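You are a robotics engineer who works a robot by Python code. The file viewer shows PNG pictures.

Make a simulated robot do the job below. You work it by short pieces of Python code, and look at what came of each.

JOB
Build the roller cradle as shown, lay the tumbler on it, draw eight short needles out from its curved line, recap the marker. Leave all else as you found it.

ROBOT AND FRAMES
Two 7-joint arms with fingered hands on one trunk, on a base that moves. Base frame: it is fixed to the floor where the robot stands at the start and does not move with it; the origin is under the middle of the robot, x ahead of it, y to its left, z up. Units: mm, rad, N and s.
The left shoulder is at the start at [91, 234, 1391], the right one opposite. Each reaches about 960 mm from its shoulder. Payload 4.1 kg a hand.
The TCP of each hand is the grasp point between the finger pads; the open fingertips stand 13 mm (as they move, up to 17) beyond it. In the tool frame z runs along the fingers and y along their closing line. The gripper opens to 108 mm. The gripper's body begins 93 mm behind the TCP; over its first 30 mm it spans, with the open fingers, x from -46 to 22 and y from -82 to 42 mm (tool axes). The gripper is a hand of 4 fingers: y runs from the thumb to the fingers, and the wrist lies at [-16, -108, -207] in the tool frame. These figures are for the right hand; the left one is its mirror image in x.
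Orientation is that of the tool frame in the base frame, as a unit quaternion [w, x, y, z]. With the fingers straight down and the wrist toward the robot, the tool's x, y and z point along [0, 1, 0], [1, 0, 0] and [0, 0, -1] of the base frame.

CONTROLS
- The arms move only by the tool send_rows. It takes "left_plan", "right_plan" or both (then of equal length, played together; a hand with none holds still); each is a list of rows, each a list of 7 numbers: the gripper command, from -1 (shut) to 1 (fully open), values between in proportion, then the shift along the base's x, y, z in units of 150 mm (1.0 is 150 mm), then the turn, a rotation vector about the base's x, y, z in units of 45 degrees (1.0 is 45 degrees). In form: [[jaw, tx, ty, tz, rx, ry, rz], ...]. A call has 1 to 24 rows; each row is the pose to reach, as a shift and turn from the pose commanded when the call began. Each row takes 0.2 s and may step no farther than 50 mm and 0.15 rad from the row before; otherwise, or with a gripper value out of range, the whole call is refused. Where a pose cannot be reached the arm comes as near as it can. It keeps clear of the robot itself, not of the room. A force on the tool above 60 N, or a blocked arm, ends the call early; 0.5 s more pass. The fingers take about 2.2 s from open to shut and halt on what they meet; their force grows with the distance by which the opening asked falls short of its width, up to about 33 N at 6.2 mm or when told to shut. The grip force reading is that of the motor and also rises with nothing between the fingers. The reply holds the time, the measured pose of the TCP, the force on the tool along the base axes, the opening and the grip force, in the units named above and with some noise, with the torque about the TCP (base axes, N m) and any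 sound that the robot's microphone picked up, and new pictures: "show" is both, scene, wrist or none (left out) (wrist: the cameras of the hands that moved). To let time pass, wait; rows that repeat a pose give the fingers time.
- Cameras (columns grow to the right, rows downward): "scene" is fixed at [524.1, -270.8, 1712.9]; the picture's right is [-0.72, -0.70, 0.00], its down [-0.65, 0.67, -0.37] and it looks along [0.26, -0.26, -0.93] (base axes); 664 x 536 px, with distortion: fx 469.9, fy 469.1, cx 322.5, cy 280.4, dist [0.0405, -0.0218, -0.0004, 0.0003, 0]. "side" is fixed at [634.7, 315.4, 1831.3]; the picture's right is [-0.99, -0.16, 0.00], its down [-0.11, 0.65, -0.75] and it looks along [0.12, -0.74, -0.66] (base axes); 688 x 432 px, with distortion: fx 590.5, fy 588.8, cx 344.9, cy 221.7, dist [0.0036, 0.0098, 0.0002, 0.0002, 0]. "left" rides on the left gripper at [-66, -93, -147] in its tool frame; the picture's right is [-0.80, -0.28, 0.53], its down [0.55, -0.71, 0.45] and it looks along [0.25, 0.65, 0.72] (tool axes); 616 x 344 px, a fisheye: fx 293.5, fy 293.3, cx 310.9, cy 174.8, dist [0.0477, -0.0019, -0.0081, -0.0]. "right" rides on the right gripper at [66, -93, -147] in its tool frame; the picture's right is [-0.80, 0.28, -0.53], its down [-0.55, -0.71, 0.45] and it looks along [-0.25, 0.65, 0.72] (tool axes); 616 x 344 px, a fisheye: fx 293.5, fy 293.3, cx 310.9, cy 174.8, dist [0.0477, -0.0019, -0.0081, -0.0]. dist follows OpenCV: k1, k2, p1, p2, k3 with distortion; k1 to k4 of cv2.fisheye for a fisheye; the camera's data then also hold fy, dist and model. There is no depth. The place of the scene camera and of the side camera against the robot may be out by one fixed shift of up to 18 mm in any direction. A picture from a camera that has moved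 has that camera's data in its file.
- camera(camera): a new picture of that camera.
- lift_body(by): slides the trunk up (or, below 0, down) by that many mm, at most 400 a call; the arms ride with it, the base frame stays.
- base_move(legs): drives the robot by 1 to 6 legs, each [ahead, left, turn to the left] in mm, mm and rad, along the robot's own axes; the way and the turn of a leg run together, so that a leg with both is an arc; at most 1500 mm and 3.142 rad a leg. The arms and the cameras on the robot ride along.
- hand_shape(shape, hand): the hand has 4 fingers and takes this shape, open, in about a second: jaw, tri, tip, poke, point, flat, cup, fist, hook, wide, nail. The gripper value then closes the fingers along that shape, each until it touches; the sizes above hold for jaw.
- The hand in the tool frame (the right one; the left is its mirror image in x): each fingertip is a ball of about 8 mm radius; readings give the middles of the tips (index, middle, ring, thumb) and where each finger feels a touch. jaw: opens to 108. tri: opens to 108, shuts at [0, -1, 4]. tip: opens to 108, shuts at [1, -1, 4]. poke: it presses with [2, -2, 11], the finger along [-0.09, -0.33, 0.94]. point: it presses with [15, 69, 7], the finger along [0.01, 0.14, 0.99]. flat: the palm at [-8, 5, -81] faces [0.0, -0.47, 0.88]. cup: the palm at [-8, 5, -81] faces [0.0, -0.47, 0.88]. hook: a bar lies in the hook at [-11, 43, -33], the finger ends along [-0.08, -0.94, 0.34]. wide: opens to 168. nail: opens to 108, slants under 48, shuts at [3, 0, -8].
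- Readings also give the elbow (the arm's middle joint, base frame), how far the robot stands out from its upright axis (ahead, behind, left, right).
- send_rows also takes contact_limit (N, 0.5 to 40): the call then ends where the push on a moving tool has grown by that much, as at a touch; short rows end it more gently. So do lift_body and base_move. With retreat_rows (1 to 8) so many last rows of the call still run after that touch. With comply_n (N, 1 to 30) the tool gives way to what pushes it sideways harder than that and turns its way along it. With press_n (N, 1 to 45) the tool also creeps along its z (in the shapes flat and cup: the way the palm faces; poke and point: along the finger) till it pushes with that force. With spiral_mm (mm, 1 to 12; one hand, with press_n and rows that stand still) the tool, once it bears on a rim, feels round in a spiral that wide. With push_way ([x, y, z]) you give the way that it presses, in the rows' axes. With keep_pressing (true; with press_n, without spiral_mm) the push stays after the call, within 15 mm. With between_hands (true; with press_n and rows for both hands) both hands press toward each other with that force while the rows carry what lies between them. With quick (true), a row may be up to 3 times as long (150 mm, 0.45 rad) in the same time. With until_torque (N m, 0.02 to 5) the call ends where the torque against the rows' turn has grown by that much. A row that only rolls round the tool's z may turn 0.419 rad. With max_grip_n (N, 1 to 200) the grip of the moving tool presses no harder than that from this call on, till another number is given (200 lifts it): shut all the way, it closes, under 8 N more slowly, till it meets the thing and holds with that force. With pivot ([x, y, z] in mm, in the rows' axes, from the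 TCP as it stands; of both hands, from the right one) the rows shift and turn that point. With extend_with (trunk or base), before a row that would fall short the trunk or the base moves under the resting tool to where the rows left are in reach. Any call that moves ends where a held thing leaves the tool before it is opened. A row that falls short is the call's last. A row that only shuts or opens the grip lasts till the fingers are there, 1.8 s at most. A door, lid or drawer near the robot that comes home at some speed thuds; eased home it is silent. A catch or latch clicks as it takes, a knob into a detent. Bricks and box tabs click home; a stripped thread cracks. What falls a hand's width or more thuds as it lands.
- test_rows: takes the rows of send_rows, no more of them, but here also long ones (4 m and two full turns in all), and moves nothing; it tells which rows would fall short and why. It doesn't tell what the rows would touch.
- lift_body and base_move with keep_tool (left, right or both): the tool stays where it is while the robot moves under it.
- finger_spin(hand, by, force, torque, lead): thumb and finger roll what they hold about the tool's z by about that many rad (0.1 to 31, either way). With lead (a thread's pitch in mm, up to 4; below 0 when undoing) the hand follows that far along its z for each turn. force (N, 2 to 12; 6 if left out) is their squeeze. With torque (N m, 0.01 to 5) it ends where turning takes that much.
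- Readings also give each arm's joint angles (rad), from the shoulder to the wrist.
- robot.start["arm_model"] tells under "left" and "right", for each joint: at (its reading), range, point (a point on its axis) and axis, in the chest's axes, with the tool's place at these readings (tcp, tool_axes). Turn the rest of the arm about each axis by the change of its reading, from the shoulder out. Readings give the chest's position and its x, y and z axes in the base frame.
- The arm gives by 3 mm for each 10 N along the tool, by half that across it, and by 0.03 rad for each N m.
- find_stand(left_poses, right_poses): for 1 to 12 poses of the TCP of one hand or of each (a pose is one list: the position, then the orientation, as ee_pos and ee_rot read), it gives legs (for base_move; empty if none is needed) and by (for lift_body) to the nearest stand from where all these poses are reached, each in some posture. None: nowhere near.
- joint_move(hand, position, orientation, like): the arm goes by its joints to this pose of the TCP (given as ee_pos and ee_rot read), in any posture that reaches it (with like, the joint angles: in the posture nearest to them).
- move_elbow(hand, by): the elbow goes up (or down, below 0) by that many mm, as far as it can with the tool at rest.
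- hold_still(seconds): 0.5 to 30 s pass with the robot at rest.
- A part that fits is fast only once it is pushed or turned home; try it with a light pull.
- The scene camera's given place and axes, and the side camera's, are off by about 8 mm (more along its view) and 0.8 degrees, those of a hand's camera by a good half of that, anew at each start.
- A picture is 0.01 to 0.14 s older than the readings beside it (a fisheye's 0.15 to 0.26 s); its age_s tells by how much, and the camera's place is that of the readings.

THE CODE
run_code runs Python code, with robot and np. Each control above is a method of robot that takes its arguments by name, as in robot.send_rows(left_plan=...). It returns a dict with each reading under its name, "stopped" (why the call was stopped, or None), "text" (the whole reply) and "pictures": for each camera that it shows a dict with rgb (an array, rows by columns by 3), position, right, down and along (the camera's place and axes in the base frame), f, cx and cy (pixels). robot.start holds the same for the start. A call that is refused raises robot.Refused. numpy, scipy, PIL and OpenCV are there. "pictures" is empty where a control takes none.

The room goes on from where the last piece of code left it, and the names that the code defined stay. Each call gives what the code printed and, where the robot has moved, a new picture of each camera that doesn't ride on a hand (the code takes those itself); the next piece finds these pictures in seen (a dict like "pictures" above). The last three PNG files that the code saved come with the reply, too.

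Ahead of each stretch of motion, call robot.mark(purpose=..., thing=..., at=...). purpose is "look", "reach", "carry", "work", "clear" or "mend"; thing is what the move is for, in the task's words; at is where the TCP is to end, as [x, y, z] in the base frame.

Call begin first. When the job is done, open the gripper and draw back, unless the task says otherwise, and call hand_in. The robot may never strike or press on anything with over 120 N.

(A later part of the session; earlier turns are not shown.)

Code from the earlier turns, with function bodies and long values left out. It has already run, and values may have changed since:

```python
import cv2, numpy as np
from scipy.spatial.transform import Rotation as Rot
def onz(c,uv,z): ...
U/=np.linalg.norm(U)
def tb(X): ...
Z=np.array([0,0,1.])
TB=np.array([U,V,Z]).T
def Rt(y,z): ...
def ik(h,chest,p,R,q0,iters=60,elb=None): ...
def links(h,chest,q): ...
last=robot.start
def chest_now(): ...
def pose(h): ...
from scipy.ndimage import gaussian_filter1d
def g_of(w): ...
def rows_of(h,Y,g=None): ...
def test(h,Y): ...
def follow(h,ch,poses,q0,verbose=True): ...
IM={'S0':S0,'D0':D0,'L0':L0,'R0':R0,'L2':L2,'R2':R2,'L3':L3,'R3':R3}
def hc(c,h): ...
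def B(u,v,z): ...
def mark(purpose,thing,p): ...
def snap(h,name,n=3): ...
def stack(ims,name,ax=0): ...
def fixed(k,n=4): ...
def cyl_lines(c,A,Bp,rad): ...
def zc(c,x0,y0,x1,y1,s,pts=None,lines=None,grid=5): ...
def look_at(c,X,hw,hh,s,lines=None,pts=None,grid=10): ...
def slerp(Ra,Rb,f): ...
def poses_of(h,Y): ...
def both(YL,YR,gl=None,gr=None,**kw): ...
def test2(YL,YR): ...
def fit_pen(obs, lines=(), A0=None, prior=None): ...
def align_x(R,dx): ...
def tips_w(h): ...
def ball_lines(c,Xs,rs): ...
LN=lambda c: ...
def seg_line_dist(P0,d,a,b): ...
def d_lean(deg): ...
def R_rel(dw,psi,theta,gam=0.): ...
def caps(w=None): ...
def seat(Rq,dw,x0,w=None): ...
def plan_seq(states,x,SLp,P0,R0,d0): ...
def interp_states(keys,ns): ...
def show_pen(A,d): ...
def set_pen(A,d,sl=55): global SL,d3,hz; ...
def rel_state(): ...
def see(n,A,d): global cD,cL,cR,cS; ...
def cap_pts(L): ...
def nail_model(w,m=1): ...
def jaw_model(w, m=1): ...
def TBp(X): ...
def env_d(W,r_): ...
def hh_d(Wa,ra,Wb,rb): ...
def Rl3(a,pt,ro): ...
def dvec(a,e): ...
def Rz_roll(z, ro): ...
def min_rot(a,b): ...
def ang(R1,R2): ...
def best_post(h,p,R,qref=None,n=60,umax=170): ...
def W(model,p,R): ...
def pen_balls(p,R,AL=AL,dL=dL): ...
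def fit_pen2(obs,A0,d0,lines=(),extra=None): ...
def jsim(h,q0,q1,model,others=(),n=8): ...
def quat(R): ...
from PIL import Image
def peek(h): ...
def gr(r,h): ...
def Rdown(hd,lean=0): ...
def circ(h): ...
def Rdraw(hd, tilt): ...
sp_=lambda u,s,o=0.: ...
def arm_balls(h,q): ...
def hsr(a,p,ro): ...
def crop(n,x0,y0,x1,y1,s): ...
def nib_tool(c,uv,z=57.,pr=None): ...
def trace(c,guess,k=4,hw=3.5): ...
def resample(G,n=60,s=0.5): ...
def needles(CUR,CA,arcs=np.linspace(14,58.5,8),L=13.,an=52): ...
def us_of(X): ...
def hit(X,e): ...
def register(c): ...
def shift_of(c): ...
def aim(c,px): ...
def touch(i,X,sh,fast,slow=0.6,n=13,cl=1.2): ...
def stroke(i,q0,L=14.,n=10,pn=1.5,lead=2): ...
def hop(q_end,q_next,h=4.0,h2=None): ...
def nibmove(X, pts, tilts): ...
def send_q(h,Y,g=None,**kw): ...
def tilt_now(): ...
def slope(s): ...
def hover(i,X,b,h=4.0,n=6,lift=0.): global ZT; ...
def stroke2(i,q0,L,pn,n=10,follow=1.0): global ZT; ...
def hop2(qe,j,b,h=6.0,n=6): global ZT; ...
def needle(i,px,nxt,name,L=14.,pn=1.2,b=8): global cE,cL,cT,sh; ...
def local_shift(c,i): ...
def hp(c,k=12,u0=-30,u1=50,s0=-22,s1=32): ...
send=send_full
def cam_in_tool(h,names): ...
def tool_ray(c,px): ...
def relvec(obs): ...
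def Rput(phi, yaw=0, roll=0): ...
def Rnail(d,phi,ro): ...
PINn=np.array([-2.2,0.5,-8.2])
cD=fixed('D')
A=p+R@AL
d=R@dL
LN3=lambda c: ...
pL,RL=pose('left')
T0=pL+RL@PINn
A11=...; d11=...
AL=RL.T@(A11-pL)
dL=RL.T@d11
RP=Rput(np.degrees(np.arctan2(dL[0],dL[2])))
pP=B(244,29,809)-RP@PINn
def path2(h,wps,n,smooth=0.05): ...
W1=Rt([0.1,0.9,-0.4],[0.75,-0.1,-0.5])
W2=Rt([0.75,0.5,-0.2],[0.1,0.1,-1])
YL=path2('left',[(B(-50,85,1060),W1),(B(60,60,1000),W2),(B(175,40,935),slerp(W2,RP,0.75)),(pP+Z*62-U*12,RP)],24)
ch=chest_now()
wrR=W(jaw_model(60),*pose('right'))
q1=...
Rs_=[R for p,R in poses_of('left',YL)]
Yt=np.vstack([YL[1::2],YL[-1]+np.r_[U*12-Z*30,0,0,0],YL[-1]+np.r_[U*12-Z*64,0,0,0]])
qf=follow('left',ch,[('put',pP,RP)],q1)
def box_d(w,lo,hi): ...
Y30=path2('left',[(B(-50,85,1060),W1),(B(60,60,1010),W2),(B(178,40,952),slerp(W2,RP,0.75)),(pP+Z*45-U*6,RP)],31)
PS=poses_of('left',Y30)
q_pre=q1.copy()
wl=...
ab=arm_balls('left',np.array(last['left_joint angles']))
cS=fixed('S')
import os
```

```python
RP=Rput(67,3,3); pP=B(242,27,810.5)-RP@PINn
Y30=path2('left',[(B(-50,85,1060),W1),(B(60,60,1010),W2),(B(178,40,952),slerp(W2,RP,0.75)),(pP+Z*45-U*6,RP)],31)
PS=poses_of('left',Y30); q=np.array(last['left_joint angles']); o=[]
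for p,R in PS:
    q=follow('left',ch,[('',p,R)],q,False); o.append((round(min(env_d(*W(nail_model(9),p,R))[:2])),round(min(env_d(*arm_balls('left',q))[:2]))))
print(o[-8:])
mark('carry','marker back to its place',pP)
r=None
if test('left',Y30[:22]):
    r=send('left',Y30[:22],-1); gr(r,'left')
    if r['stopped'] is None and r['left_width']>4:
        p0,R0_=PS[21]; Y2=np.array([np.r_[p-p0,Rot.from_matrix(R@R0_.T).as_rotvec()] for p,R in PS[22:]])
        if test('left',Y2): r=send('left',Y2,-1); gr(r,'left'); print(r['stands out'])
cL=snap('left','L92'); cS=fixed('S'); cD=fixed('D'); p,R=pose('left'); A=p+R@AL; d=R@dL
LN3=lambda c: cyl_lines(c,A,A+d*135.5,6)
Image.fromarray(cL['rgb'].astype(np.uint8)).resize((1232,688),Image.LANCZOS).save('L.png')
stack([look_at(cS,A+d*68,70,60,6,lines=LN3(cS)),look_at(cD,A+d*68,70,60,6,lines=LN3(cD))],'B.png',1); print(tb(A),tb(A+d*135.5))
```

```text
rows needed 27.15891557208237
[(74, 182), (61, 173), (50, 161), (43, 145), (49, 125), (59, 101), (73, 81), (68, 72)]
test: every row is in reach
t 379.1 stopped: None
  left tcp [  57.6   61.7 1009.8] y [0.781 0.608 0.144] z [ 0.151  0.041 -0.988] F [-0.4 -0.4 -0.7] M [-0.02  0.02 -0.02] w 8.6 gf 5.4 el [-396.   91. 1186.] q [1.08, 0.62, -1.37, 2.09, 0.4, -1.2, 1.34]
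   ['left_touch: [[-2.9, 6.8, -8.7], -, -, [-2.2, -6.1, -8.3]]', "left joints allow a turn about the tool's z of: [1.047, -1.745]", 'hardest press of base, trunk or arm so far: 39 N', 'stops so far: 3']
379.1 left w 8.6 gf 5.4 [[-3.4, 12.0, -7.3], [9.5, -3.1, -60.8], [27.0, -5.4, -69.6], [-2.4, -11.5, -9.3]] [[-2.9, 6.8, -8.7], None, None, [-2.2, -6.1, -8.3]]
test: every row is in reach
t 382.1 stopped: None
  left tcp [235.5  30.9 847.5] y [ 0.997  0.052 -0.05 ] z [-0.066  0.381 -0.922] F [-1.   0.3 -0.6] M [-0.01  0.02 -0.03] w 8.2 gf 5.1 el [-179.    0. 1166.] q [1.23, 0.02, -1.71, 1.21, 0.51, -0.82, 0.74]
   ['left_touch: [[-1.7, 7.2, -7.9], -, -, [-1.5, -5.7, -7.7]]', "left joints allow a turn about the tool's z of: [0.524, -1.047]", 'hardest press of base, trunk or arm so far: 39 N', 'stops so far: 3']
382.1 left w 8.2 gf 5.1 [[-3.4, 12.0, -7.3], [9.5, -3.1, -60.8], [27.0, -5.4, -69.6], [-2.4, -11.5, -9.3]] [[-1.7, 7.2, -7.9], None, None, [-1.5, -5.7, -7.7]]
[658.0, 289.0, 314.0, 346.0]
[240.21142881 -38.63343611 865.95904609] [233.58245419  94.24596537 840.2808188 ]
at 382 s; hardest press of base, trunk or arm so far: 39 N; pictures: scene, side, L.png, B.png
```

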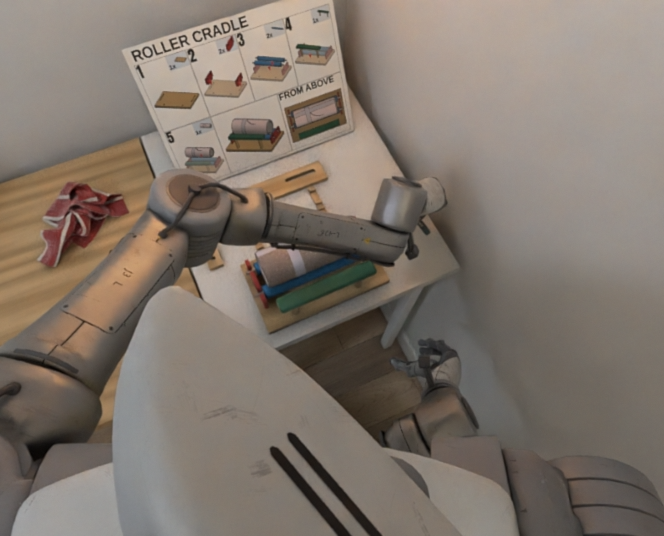

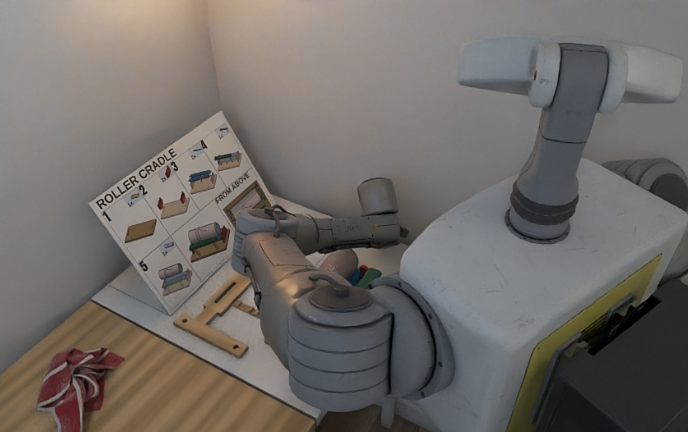

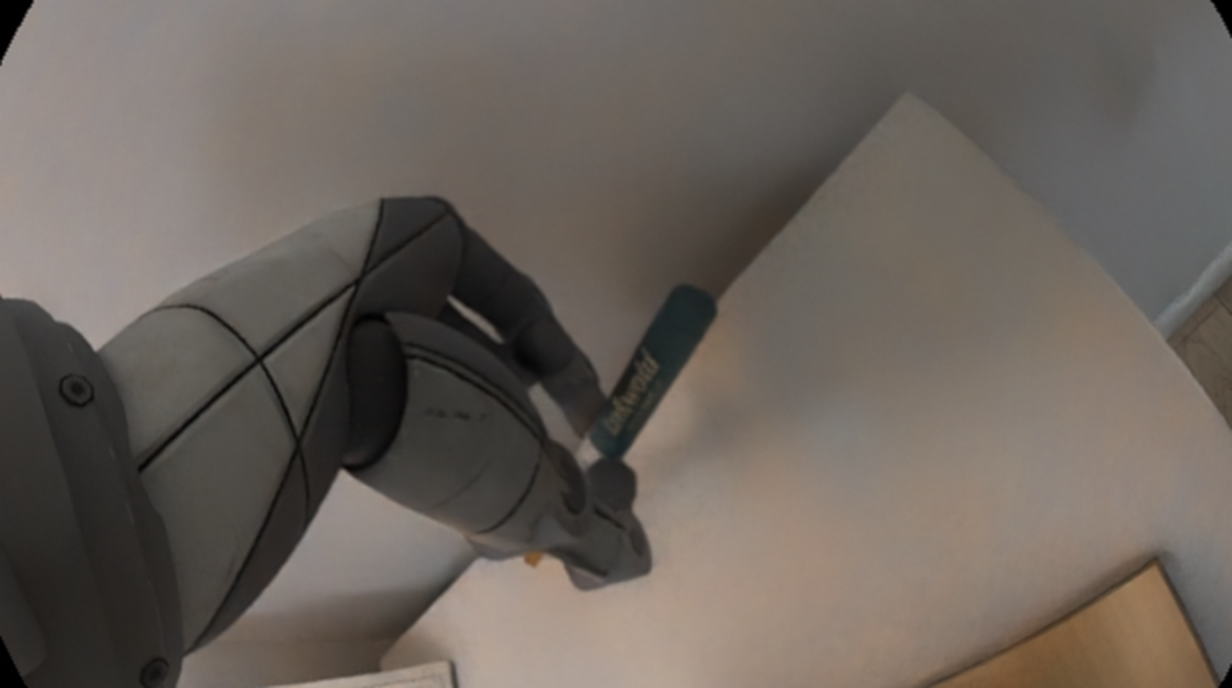

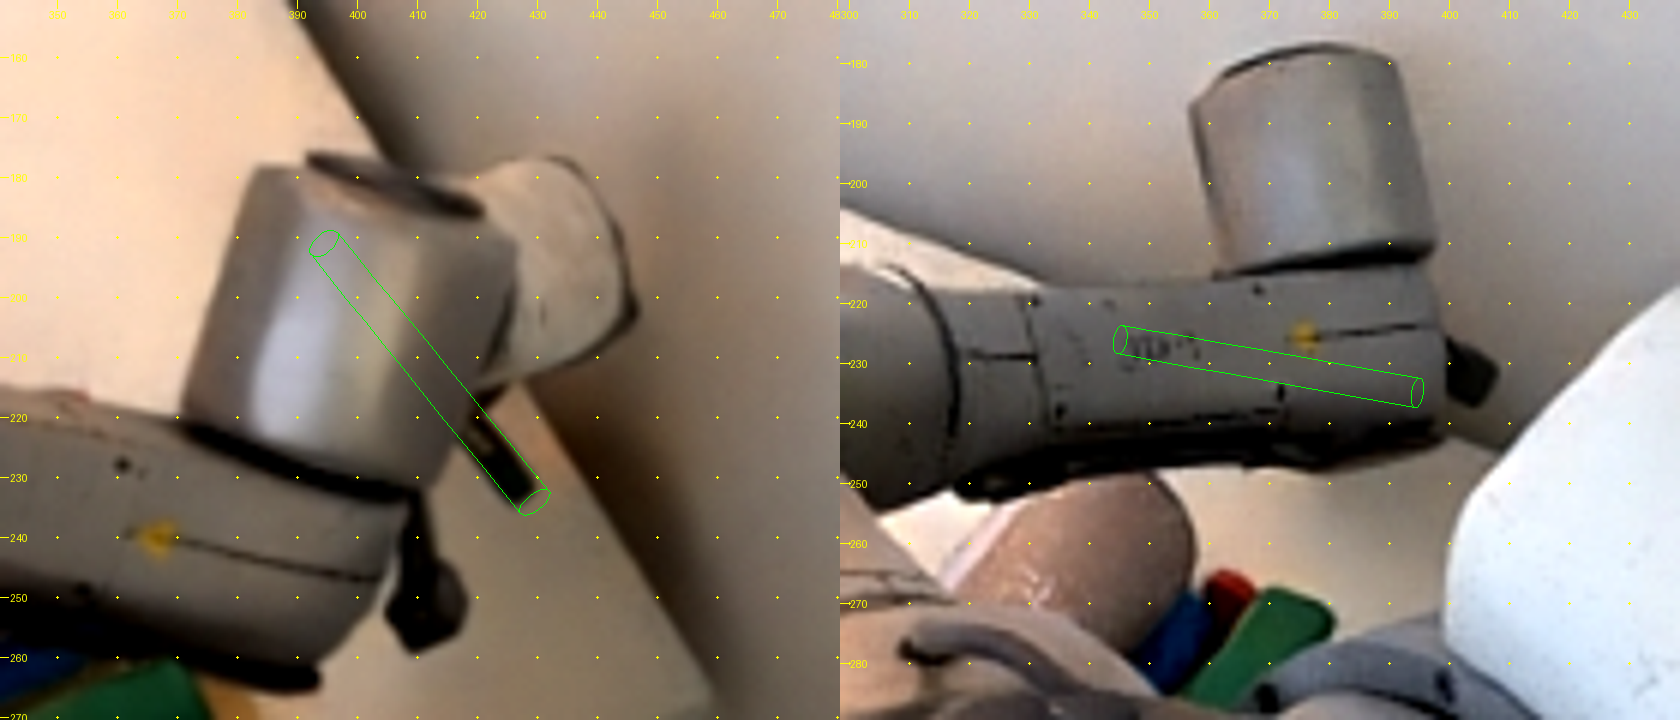

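```python
p,R=pose('left'); print(tb(pP))
zs=np.r_[3,8,13,18,23,27,30,32.5,35,37,39,41,42.5,44,45.5,47,48.5,50]
Y=np.array([np.r_[-Z*z+U*5.5*min(1,z/23),0,0,0] for z in zs])
if test('left',Y):
    r=send('left',Y,-1,contact_limit=2.5); gr(r,'left'); print(r.get('heard'))
    cL=snap('left','L93'); cS=fixed('S'); cD=fixed('D')
    stack([zc(hc(IM['L92'],'left'),250,110,390,300,5,grid=10),zc(cL,250,110,390,300,5,grid=10)],'L.png',1)
    X=B(242,0,850); stack([look_at(cS,X,80,60,5),look_at(cD,X,80,60,5)],'B.png',1)
```

```text
[240.87812832  32.17748727 803.84680306]
test: every row is in reach
t 386.0 stopped: stopped in row 17 (left hand): the force on the tool changed by as much as was asked; the commanded pose now lies on the row's line, as far along as the tool got
  left tcp [239.4  31.6 804.7] y [ 0.997  0.052 -0.05 ] z [-0.066  0.381 -0.922] F [-0.4 -0.4  0.9] M [0.02 0.04 0.01] w 8.1 gf 5.6 el [-172.  -17. 1140.] q [1.18, -0.05, -1.76, 1.05, 0.48, -0.72, 0.75]
   ['left_touch: [[-3.1, 6.0, -5.9], -, -, [-2.6, -6.1, -7.7]]', "left joints allow a turn about the tool's z of: [0.524, -0.873]", 'hardest press of base, trunk or arm so far: 39 N', 'stops so far: 3', "stopped in row 17 (left hand): the force on the tool changed by as much as was asked; the commanded pose now lies on the row's line, as far along as the tool got"]
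386.0 left w 8.1 gf 5.6 [[-3.4, 12.0, -7.3], [9.5, -3.1, -60.8], [27.0, -5.4, -69.6], [-1.3, -13.4, -8.7]] [[-3.1, 6.0, -5.9], None, None, [-2.6, -6.1, -7.7]]
None
at 386 s; hardest press of base, trunk or arm so far: 39 N; pictures: scene, side, L.png, B.png
```

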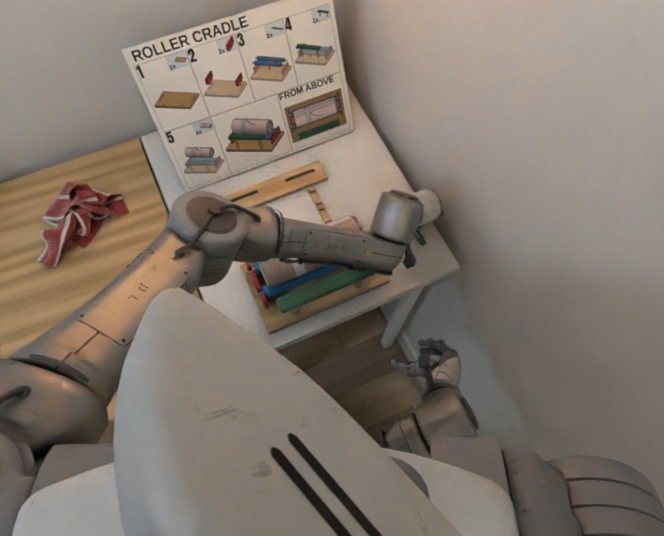

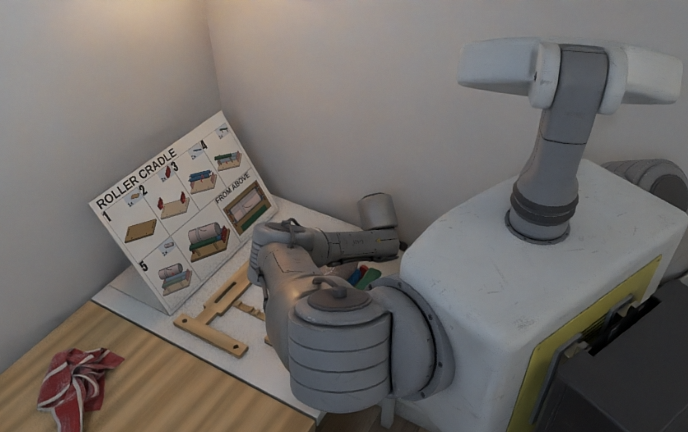

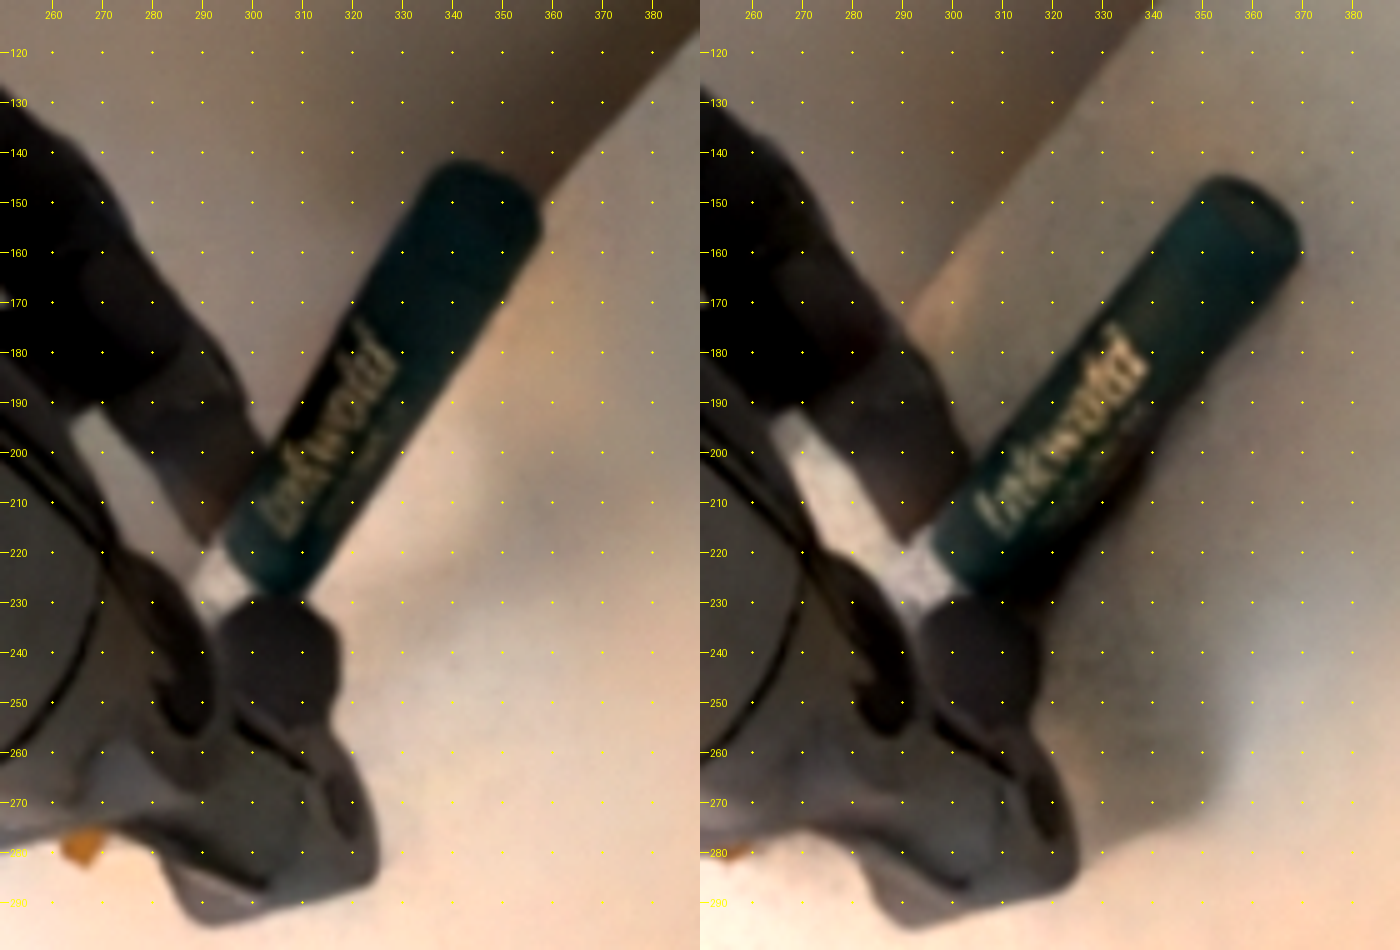

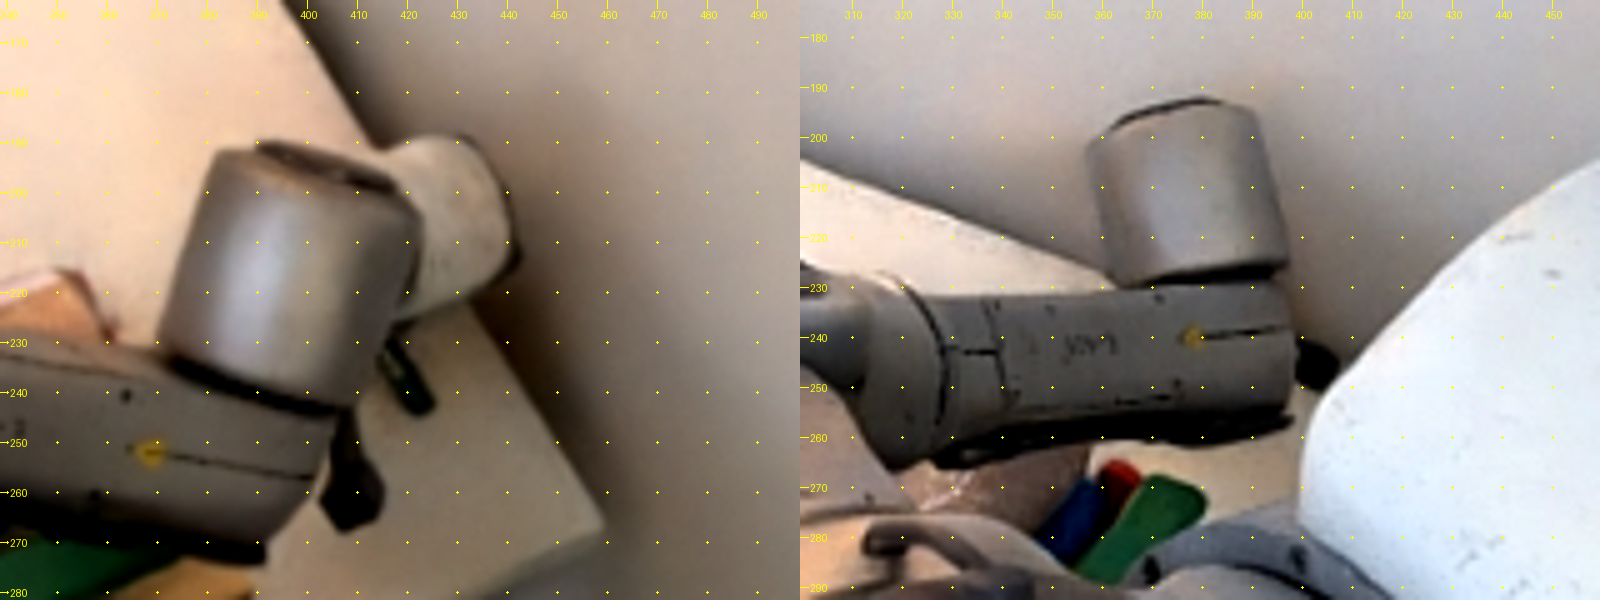

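```python
import inspect
print(pose('left'))
print(W1,W2,RP)
```

```text
(array([ 752.9, -757.4,  804.7]), array([[ 0.87314971, -0.30615741,  0.37931152],
       [-0.30143186, -0.95065556, -0.07343596],
       [ 0.38307757, -0.05021599, -0.92235022]]))
[[-0.06760037  0.91525429 -0.39716466]
 [ 0.62248532 -0.27240257 -0.73369535]
 [-0.77970649 -0.29682725 -0.55131785]] [[ 0.97592176  0.21045262  0.0573272 ]
 [ 0.2162373  -0.96794628 -0.12775537]
 [ 0.0286032   0.13707553 -0.99014754]] [[ 0.87001521 -0.30582342  0.38671122]
 [-0.30136504 -0.95064872 -0.07379789]
 [ 0.39019565 -0.05233596 -0.91924333]]
at 386 s; hardest press of base, trunk or arm so far: 39 N; pictures: none, as the robot has not moved
```

```python
p,R=pose('left'); print(tb(p))
mark('clear','marker',B(-100,60,1060))
r=send('left',np.zeros((4,6)),[g_of(11),g_of(15),g_of(20),g_of(23)])
print(r['text'][:900])
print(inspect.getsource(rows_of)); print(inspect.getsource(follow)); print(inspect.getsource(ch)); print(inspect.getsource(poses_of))
```

```text
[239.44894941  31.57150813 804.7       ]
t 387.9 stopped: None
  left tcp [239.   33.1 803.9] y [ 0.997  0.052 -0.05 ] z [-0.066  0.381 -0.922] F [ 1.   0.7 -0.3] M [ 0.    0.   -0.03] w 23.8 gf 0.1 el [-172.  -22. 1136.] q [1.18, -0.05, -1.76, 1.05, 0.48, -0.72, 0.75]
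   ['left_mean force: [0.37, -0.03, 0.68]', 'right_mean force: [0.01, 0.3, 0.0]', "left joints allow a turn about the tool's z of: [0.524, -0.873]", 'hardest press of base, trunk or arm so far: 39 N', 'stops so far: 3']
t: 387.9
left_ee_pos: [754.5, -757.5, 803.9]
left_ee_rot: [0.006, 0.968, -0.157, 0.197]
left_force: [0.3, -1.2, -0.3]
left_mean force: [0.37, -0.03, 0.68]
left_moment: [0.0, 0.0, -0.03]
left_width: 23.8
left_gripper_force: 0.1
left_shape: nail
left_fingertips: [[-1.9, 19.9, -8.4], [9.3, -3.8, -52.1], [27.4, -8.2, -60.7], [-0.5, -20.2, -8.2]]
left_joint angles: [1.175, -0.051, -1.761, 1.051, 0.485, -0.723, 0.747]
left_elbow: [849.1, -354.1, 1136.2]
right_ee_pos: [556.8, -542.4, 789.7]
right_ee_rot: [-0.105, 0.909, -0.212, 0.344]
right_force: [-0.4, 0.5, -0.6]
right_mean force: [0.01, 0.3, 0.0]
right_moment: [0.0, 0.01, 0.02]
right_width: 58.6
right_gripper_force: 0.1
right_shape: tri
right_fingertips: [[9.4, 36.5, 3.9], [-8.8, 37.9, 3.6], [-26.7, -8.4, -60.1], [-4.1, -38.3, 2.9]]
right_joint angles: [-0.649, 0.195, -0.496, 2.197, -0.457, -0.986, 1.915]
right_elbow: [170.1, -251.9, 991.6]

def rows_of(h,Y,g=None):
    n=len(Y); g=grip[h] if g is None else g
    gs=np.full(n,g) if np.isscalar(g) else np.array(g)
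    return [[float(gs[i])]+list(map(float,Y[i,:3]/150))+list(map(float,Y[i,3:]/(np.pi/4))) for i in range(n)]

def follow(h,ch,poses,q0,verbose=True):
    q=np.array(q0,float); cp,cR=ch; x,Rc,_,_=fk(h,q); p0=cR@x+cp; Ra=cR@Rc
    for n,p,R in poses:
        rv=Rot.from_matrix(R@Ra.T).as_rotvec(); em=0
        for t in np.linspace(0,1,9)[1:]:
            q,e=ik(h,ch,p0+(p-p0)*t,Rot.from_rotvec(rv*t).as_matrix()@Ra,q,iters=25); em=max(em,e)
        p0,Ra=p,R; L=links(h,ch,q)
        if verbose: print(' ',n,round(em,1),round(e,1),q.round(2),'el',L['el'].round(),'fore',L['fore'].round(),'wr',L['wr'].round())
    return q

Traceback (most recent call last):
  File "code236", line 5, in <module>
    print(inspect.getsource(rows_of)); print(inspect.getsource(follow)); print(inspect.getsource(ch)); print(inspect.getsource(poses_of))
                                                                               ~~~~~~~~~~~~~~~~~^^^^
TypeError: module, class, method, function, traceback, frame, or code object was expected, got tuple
at 388 s; hardest press of base, trunk or arm so far: 39 N; pictures: scene, side
```

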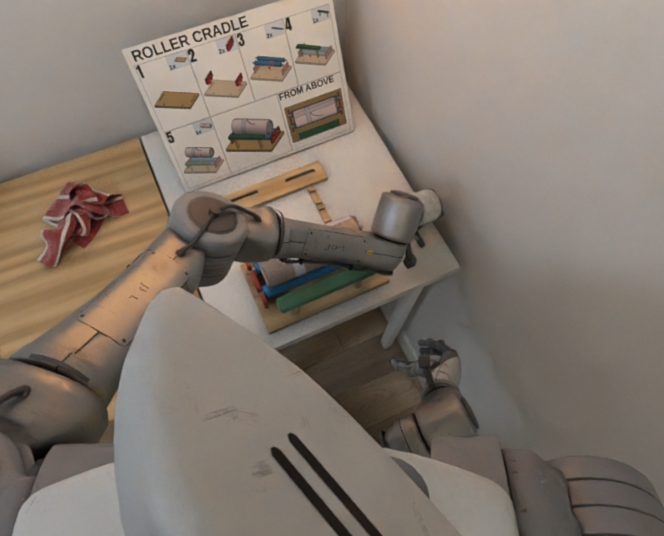

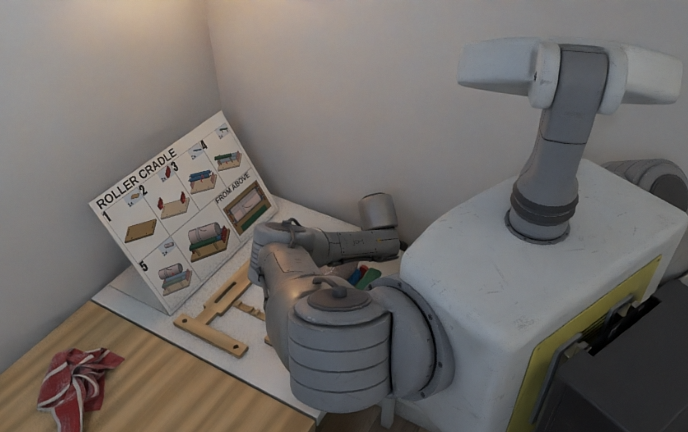

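```python
c=robot.camera(camera='left')['pictures']['left']
from PIL import Image
Image.fromarray(c['rgb']).resize((1232,688),Image.LANCZOS).save('l.png')
print(ch)
p,R=pose('left')
wps=[(p+Z*35,R),(B(222,35,880),R),(B(178,40,960),slerp(R,W2,0.4)),(B(60,60,1020),W2),(B(-100,60,1060),W2)]
Y=path2('left',wps,18,smooth=0.03)
print(np.round([tb(p+y[:3]) for y in Y]))
test('left',Y)
```

```text
(array([ 471.2, -158. , 1306.8]), array([[ 0.7147,  0.6994,  0.0004],
       [-0.6994,  0.7147, -0.0007],
       [-0.0008,  0.0002,  1.    ]]))
rows needed 11.74376614444783
[[ 239.   33.  815.]
 [ 237.   33.  839.]
 [ 228.   34.  866.]
 [ 216.   36.  891.]
 [ 202.   37.  916.]
 [ 188.   39.  941.]
 [ 171.   41.  962.]
 [ 147.   45.  976.]
 [ 122.   50.  989.]
 [  97.   54. 1001.]
 [  71.   58. 1014.]
 [  45.   60. 1024.]
 [  17.   60. 1031.]
 [ -10.   60. 1038.]
 [ -38.   60. 1044.]
 [ -65.   60. 1051.]
 [ -89.   60. 1057.]
 [-100.   60. 1060.]]
test: every row is in reach
at 388 s; hardest press of base, trunk or arm so far: 39 N; pictures: scene, side, l.png
```

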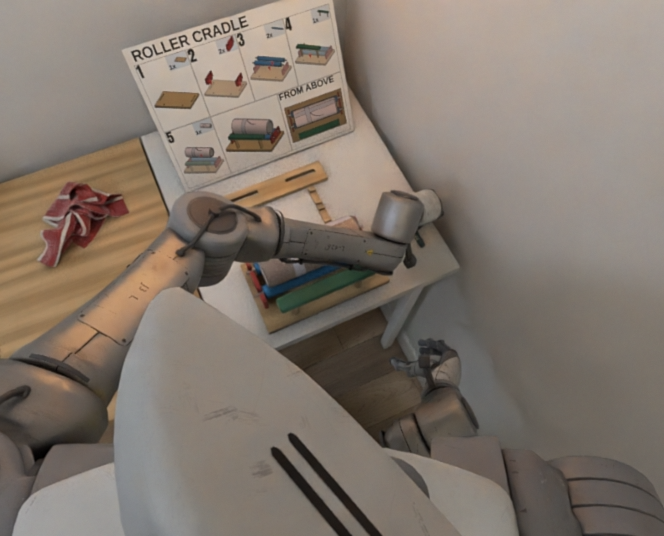

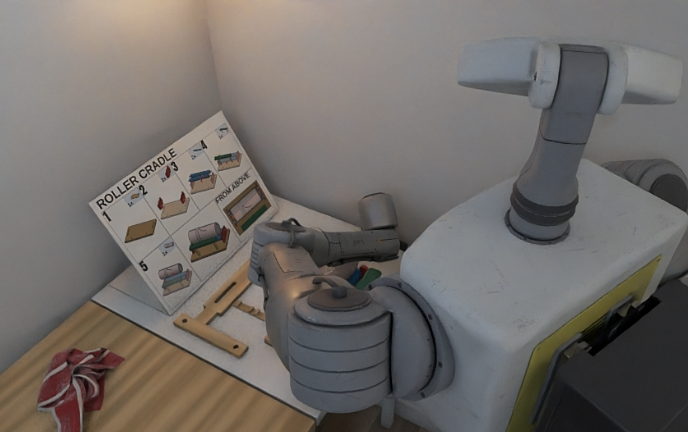

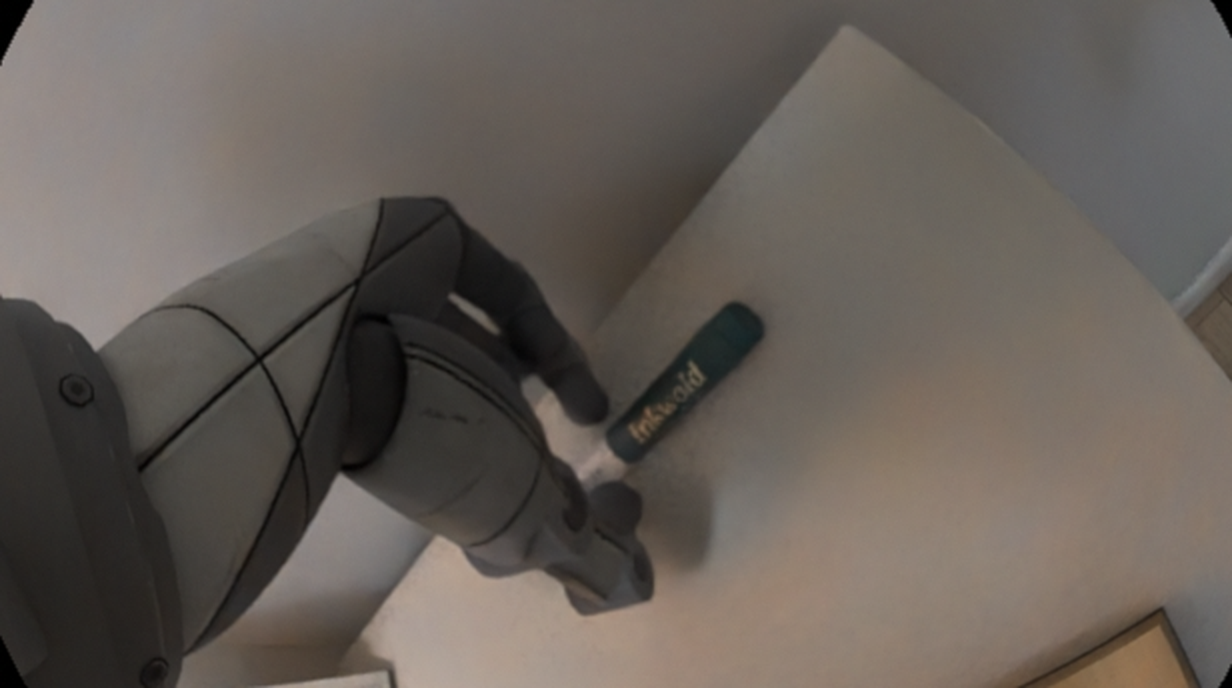

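```python
q=np.array(last['left_joint angles'])
for i,(pp,RR) in enumerate(poses_of('left',Y)):
    q,e=ik('left',ch,pp,RR,q,iters=40)
    print(i,tb(pp).round(),round(e,1),q.round(2),np.round(env_d(*W(nail_model(24),pp,RR))),np.round(env_d(*arm_balls('left',q))),links('left',ch,q)['el'].round())
```

```text
0 [239.  33. 815.] 0.1 [ 1.19 -0.05 -1.76  1.05  0.51 -0.73  0.73] [56. 47. 10.  7.] [ 45.  41. 127. 150.] [-172.  -21. 1145.]
1 [237.  33. 839.] 0.0 [ 1.23 -0.01 -1.73  1.14  0.53 -0.77  0.74] [72. 62. 34. 10.] [ 63.  65. 151. 152.] [-176.   -7. 1160.]
2 [228.  34. 866.] 0.0 [ 1.26  0.05 -1.71  1.26  0.54 -0.83  0.75] [73. 79. 61. 18.] [ 84.  91. 177. 162.] [-187.   11. 1176.]
3 [216.  36. 891.] 0.0 [ 1.28  0.11 -1.68  1.37  0.54 -0.89  0.79] [62. 96. 87. 31.] [104. 116. 202. 175.] [-202.   28. 1189.]
4 [202.  37. 916.] 0.0 [ 1.29  0.18 -1.63  1.48  0.52 -0.95  0.86] [ 51.  95. 113.  44.] [124. 139. 225. 191.] [-220.   43. 1197.]
5 [188.  39. 941.] 0.0 [ 1.28  0.24 -1.59  1.58  0.52 -1.    0.92] [ 49. 100. 138.  59.] [145. 163. 249. 207.] [-239.   55. 1204.]
6 [171.  41. 962.] 0.0 [ 1.28  0.3  -1.55  1.68  0.51 -1.06  0.99] [ 54. 109. 159.  77.] [162. 182. 268. 226.] [-260.   66. 1208.]
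7 [147.  45. 976.] 0.0 [ 1.25  0.37 -1.52  1.77  0.49 -1.1   1.06] [ 59. 117. 173. 103.] [172. 194. 280. 252.] [-287.   76. 1207.]
8 [122.  50. 989.] 0.0 [ 1.22  0.44 -1.48  1.87  0.47 -1.14  1.12] [ 68. 127. 185. 129.] [181. 204. 290. 279.] [-315.   84. 1205.]
9 [  97.   54. 1001.] 0.0 [ 1.19  0.51 -1.45  1.95  0.45 -1.17  1.18] [ 81. 139. 197. 157.] [190. 215. 301. 306.] [-343.   90. 1204.]
10 [  71.   58. 1014.] 0.0 [ 1.16  0.58 -1.41  2.04  0.45 -1.2   1.24] [ 94. 150. 210. 184.] [199. 225. 311. 333.] [-372.   93. 1203.]
11 [  45.   60. 1024.] 0.0 [ 1.14  0.65 -1.39  2.12  0.44 -1.22  1.27] [103. 159. 219. 212.] [208. 234. 320. 360.] [-399.   95. 1206.]
12 [  17.   60. 1031.] 0.0 [ 1.12  0.72 -1.39  2.19  0.44 -1.22  1.27] [110. 165. 226. 239.] [216. 242. 327. 388.] [-427.   97. 1212.]
13 [ -10.   60. 1038.] 0.0 [ 1.1   0.79 -1.38  2.27  0.44 -1.22  1.27] [117. 171. 233. 267.] [227. 253. 334. 415.] [-454.   96. 1218.]
14 [ -38.   60. 1044.] 0.0 [ 1.09  0.87 -1.37  2.33  0.44 -1.21  1.26] [124. 178. 240. 295.] [240. 266. 341. 443.] [-483.   93. 1226.]
15 [ -65.   60. 1051.] 0.0 [ 1.07  0.95 -1.36  2.4   0.45 -1.2   1.25] [131. 184. 247. 322.] [255. 281. 348. 470.] [-512.   88. 1236.]
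16 [ -89.   60. 1057.] 0.0 [ 1.05  1.02 -1.35  2.45  0.45 -1.18  1.25] [136. 190. 253. 346.] [270. 295. 354. 493.] [-537.   81. 1245.]
17 [-100.   60. 1060.] 0.2 [ 1.04  1.05 -1.34  2.47  0.45 -1.16  1.24] [140. 193. 256. 357.] [277. 302. 357. 504.] [-549.   77. 1249.]
at 388 s; hardest press of base, trunk or arm so far: 39 N; pictures: none, as the robot has not moved
```

```python
gs=[g_of(23)]*4+list(np.linspace(g_of(30),1,14))
r=send('left',Y,gs,show='wrist')
Image.fromarray(r['pictures']['left']['rgb']).resize((1232,688),Image.LANCZOS).save('l.png')
```

```text
t 392.8 stopped: None
  left tcp [ -99.6   60.  1058. ] y [0.833 0.536 0.136] z [ 0.096  0.102 -0.99 ] F [ 0.4  0.7 -0.6] M [ 0.02 -0.    0.04] w 103.9 gf 0.0 el [-549.   76. 1248.] q [1.02, 1.05, -1.33, 2.48, 0.44, -1.18, 1.23]
   ["left joints allow a turn about the tool's z of: [4.363, -1.571]", 'hardest press of base, trunk or arm so far: 39 N', 'stops so far: 3']
at 393 s; hardest press of base, trunk or arm so far: 39 N; pictures: scene, side, l.png
```

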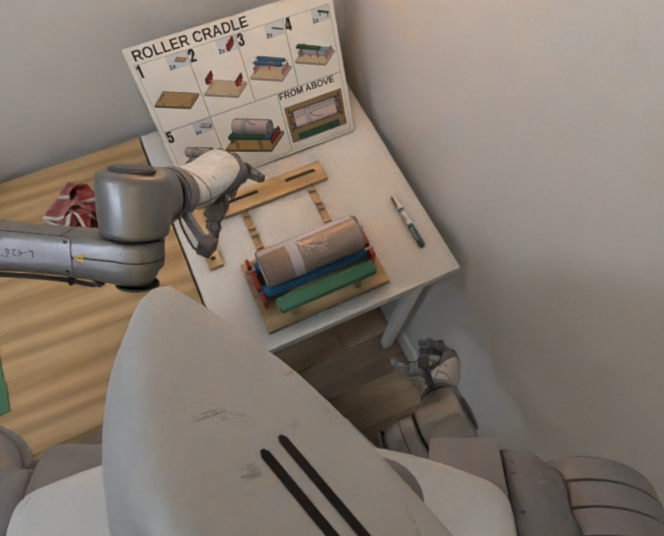

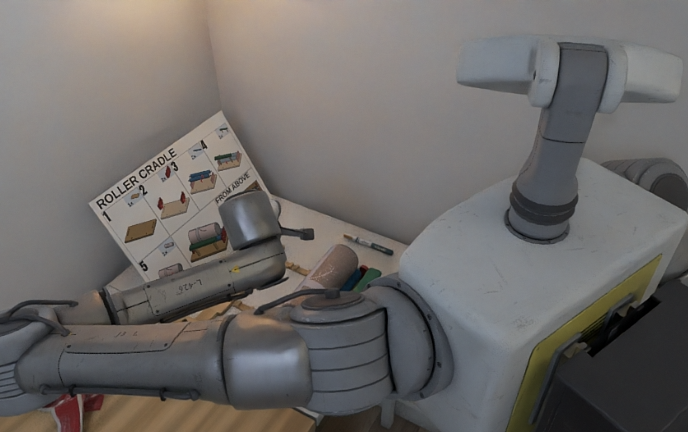

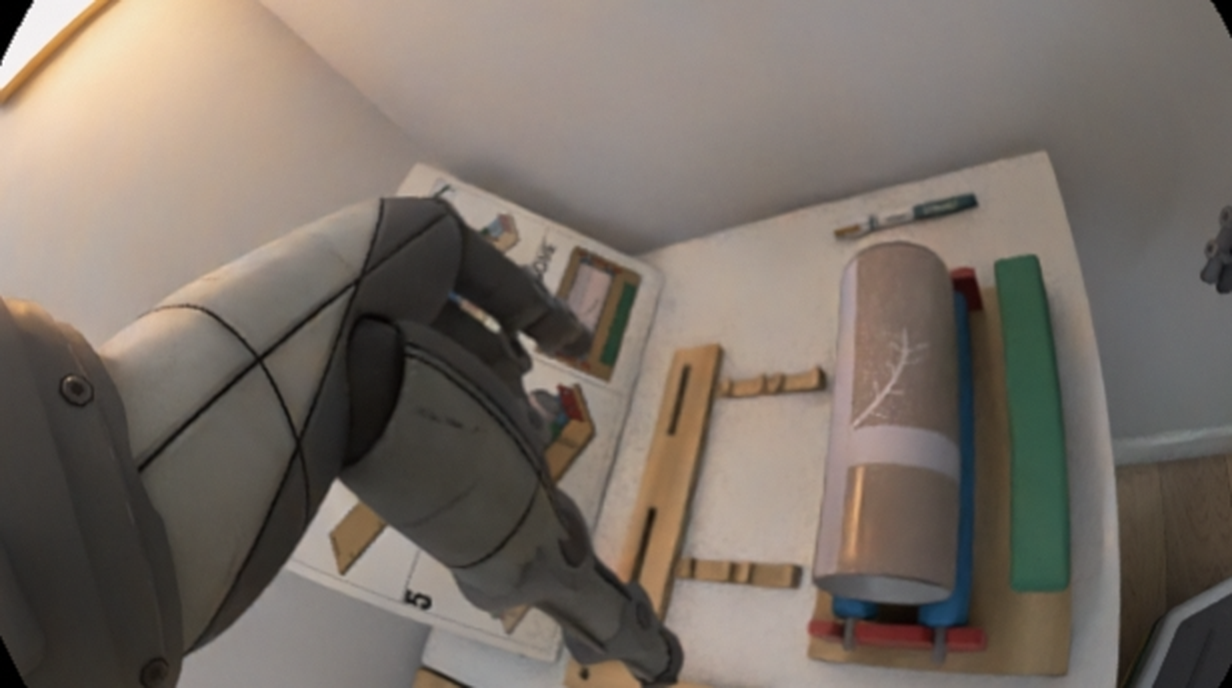

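```python
import cv2
def avg(cam,n=6): return np.mean([robot.camera(camera=cam)['pictures'][cam]['rgb'].astype(float) for _ in range(n)],0).astype(np.uint8)
s1=avg('scene'); s0=robot.start['pictures']['scene']['rgb']
d1=avg('side'); d0=robot.start['pictures']['side']['rgb']
l1=avg('left')
def crop(a,x0,y0,x1,y1,k): return cv2.resize(a[y0:y1,x0:x1],None,fx=k,fy=k,interpolation=cv2.INTER_CUBIC)
Image.fromarray(np.hstack([s0,s1])).save('a.png')
Image.fromarray(crop(s1,220,140,470,350,5)).save('b.png')
Image.fromarray(crop(l1,390,80,560,344,5)).save('c.png')
```

```text
at 393 s; hardest press of base, trunk or arm so far: 39 N; pictures: a.png, b.png, c.png
```

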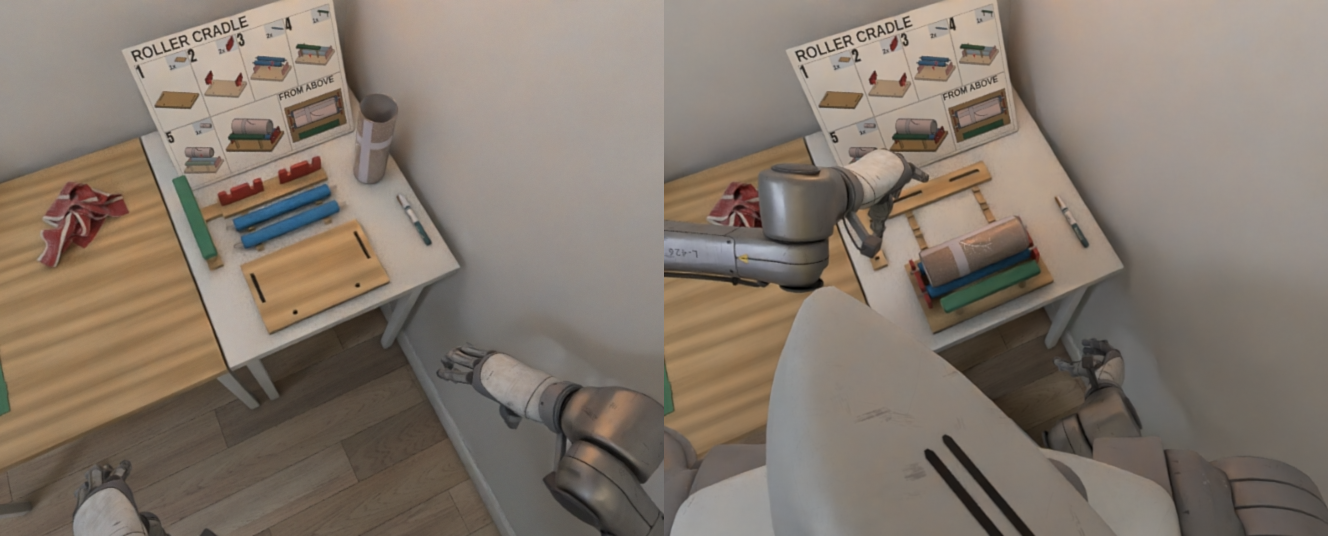

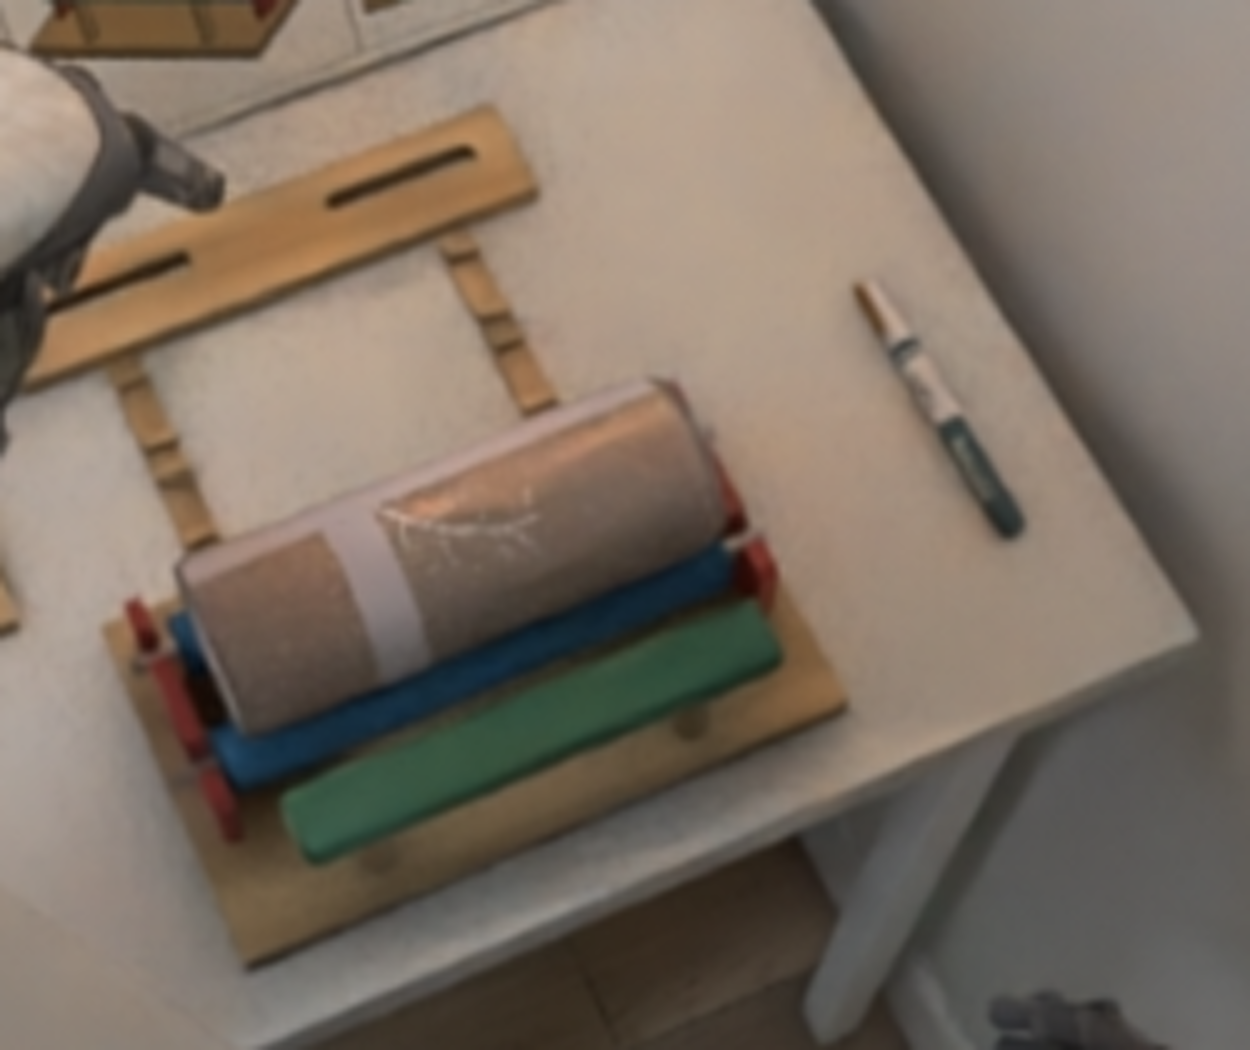

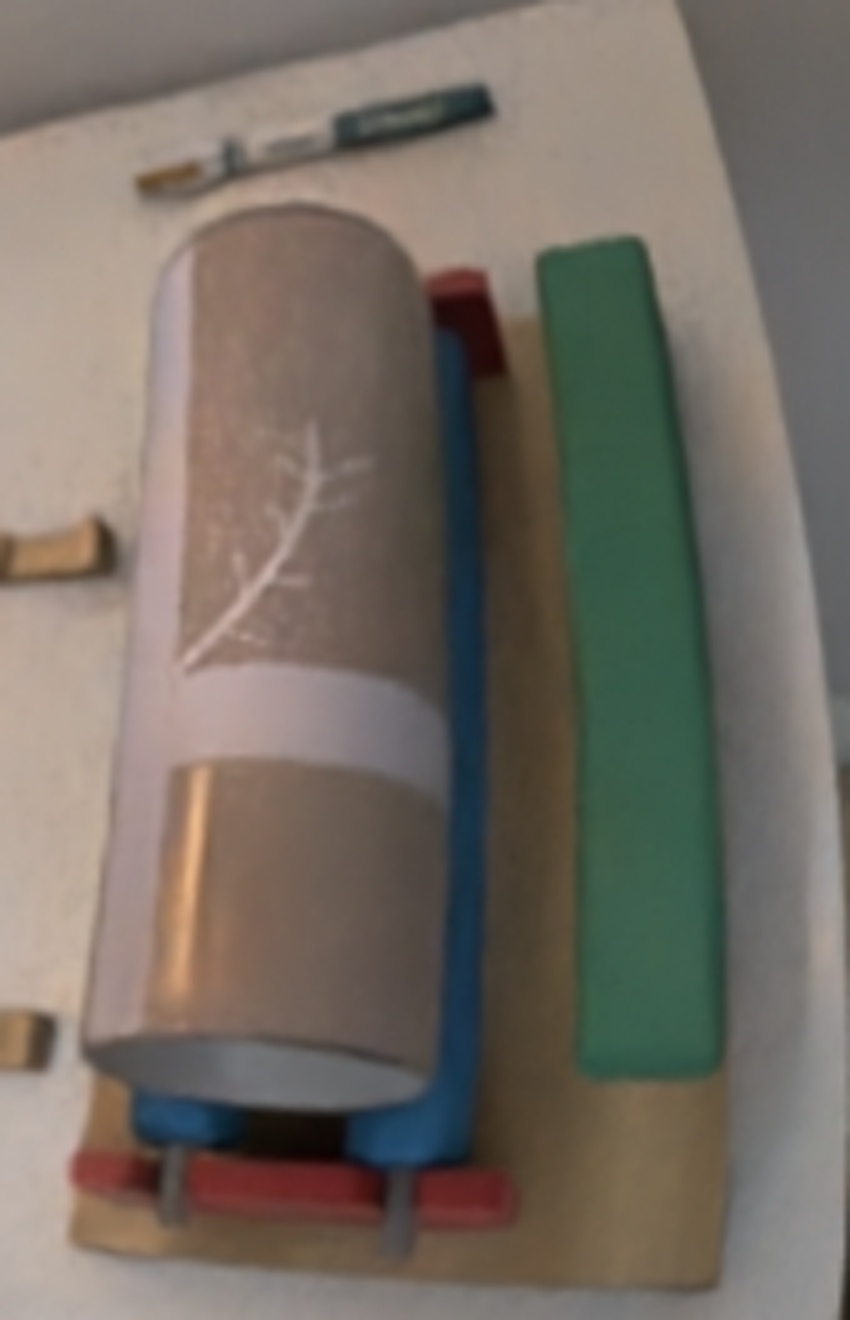

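```python
Image.fromarray(np.hstack([crop(s0,380,185,445,255,9),crop(s1,380,185,445,255,9)])).save('a.png')
Image.fromarray(np.hstack([crop(s1,215,70,360,165,8)])).save('b.png')
Image.fromarray(np.hstack([d0,d1])).save('c.png')
```

```text
at 393 s; hardest press of base, trunk or arm so far: 39 N; pictures: a.png, b.png, c.png
```

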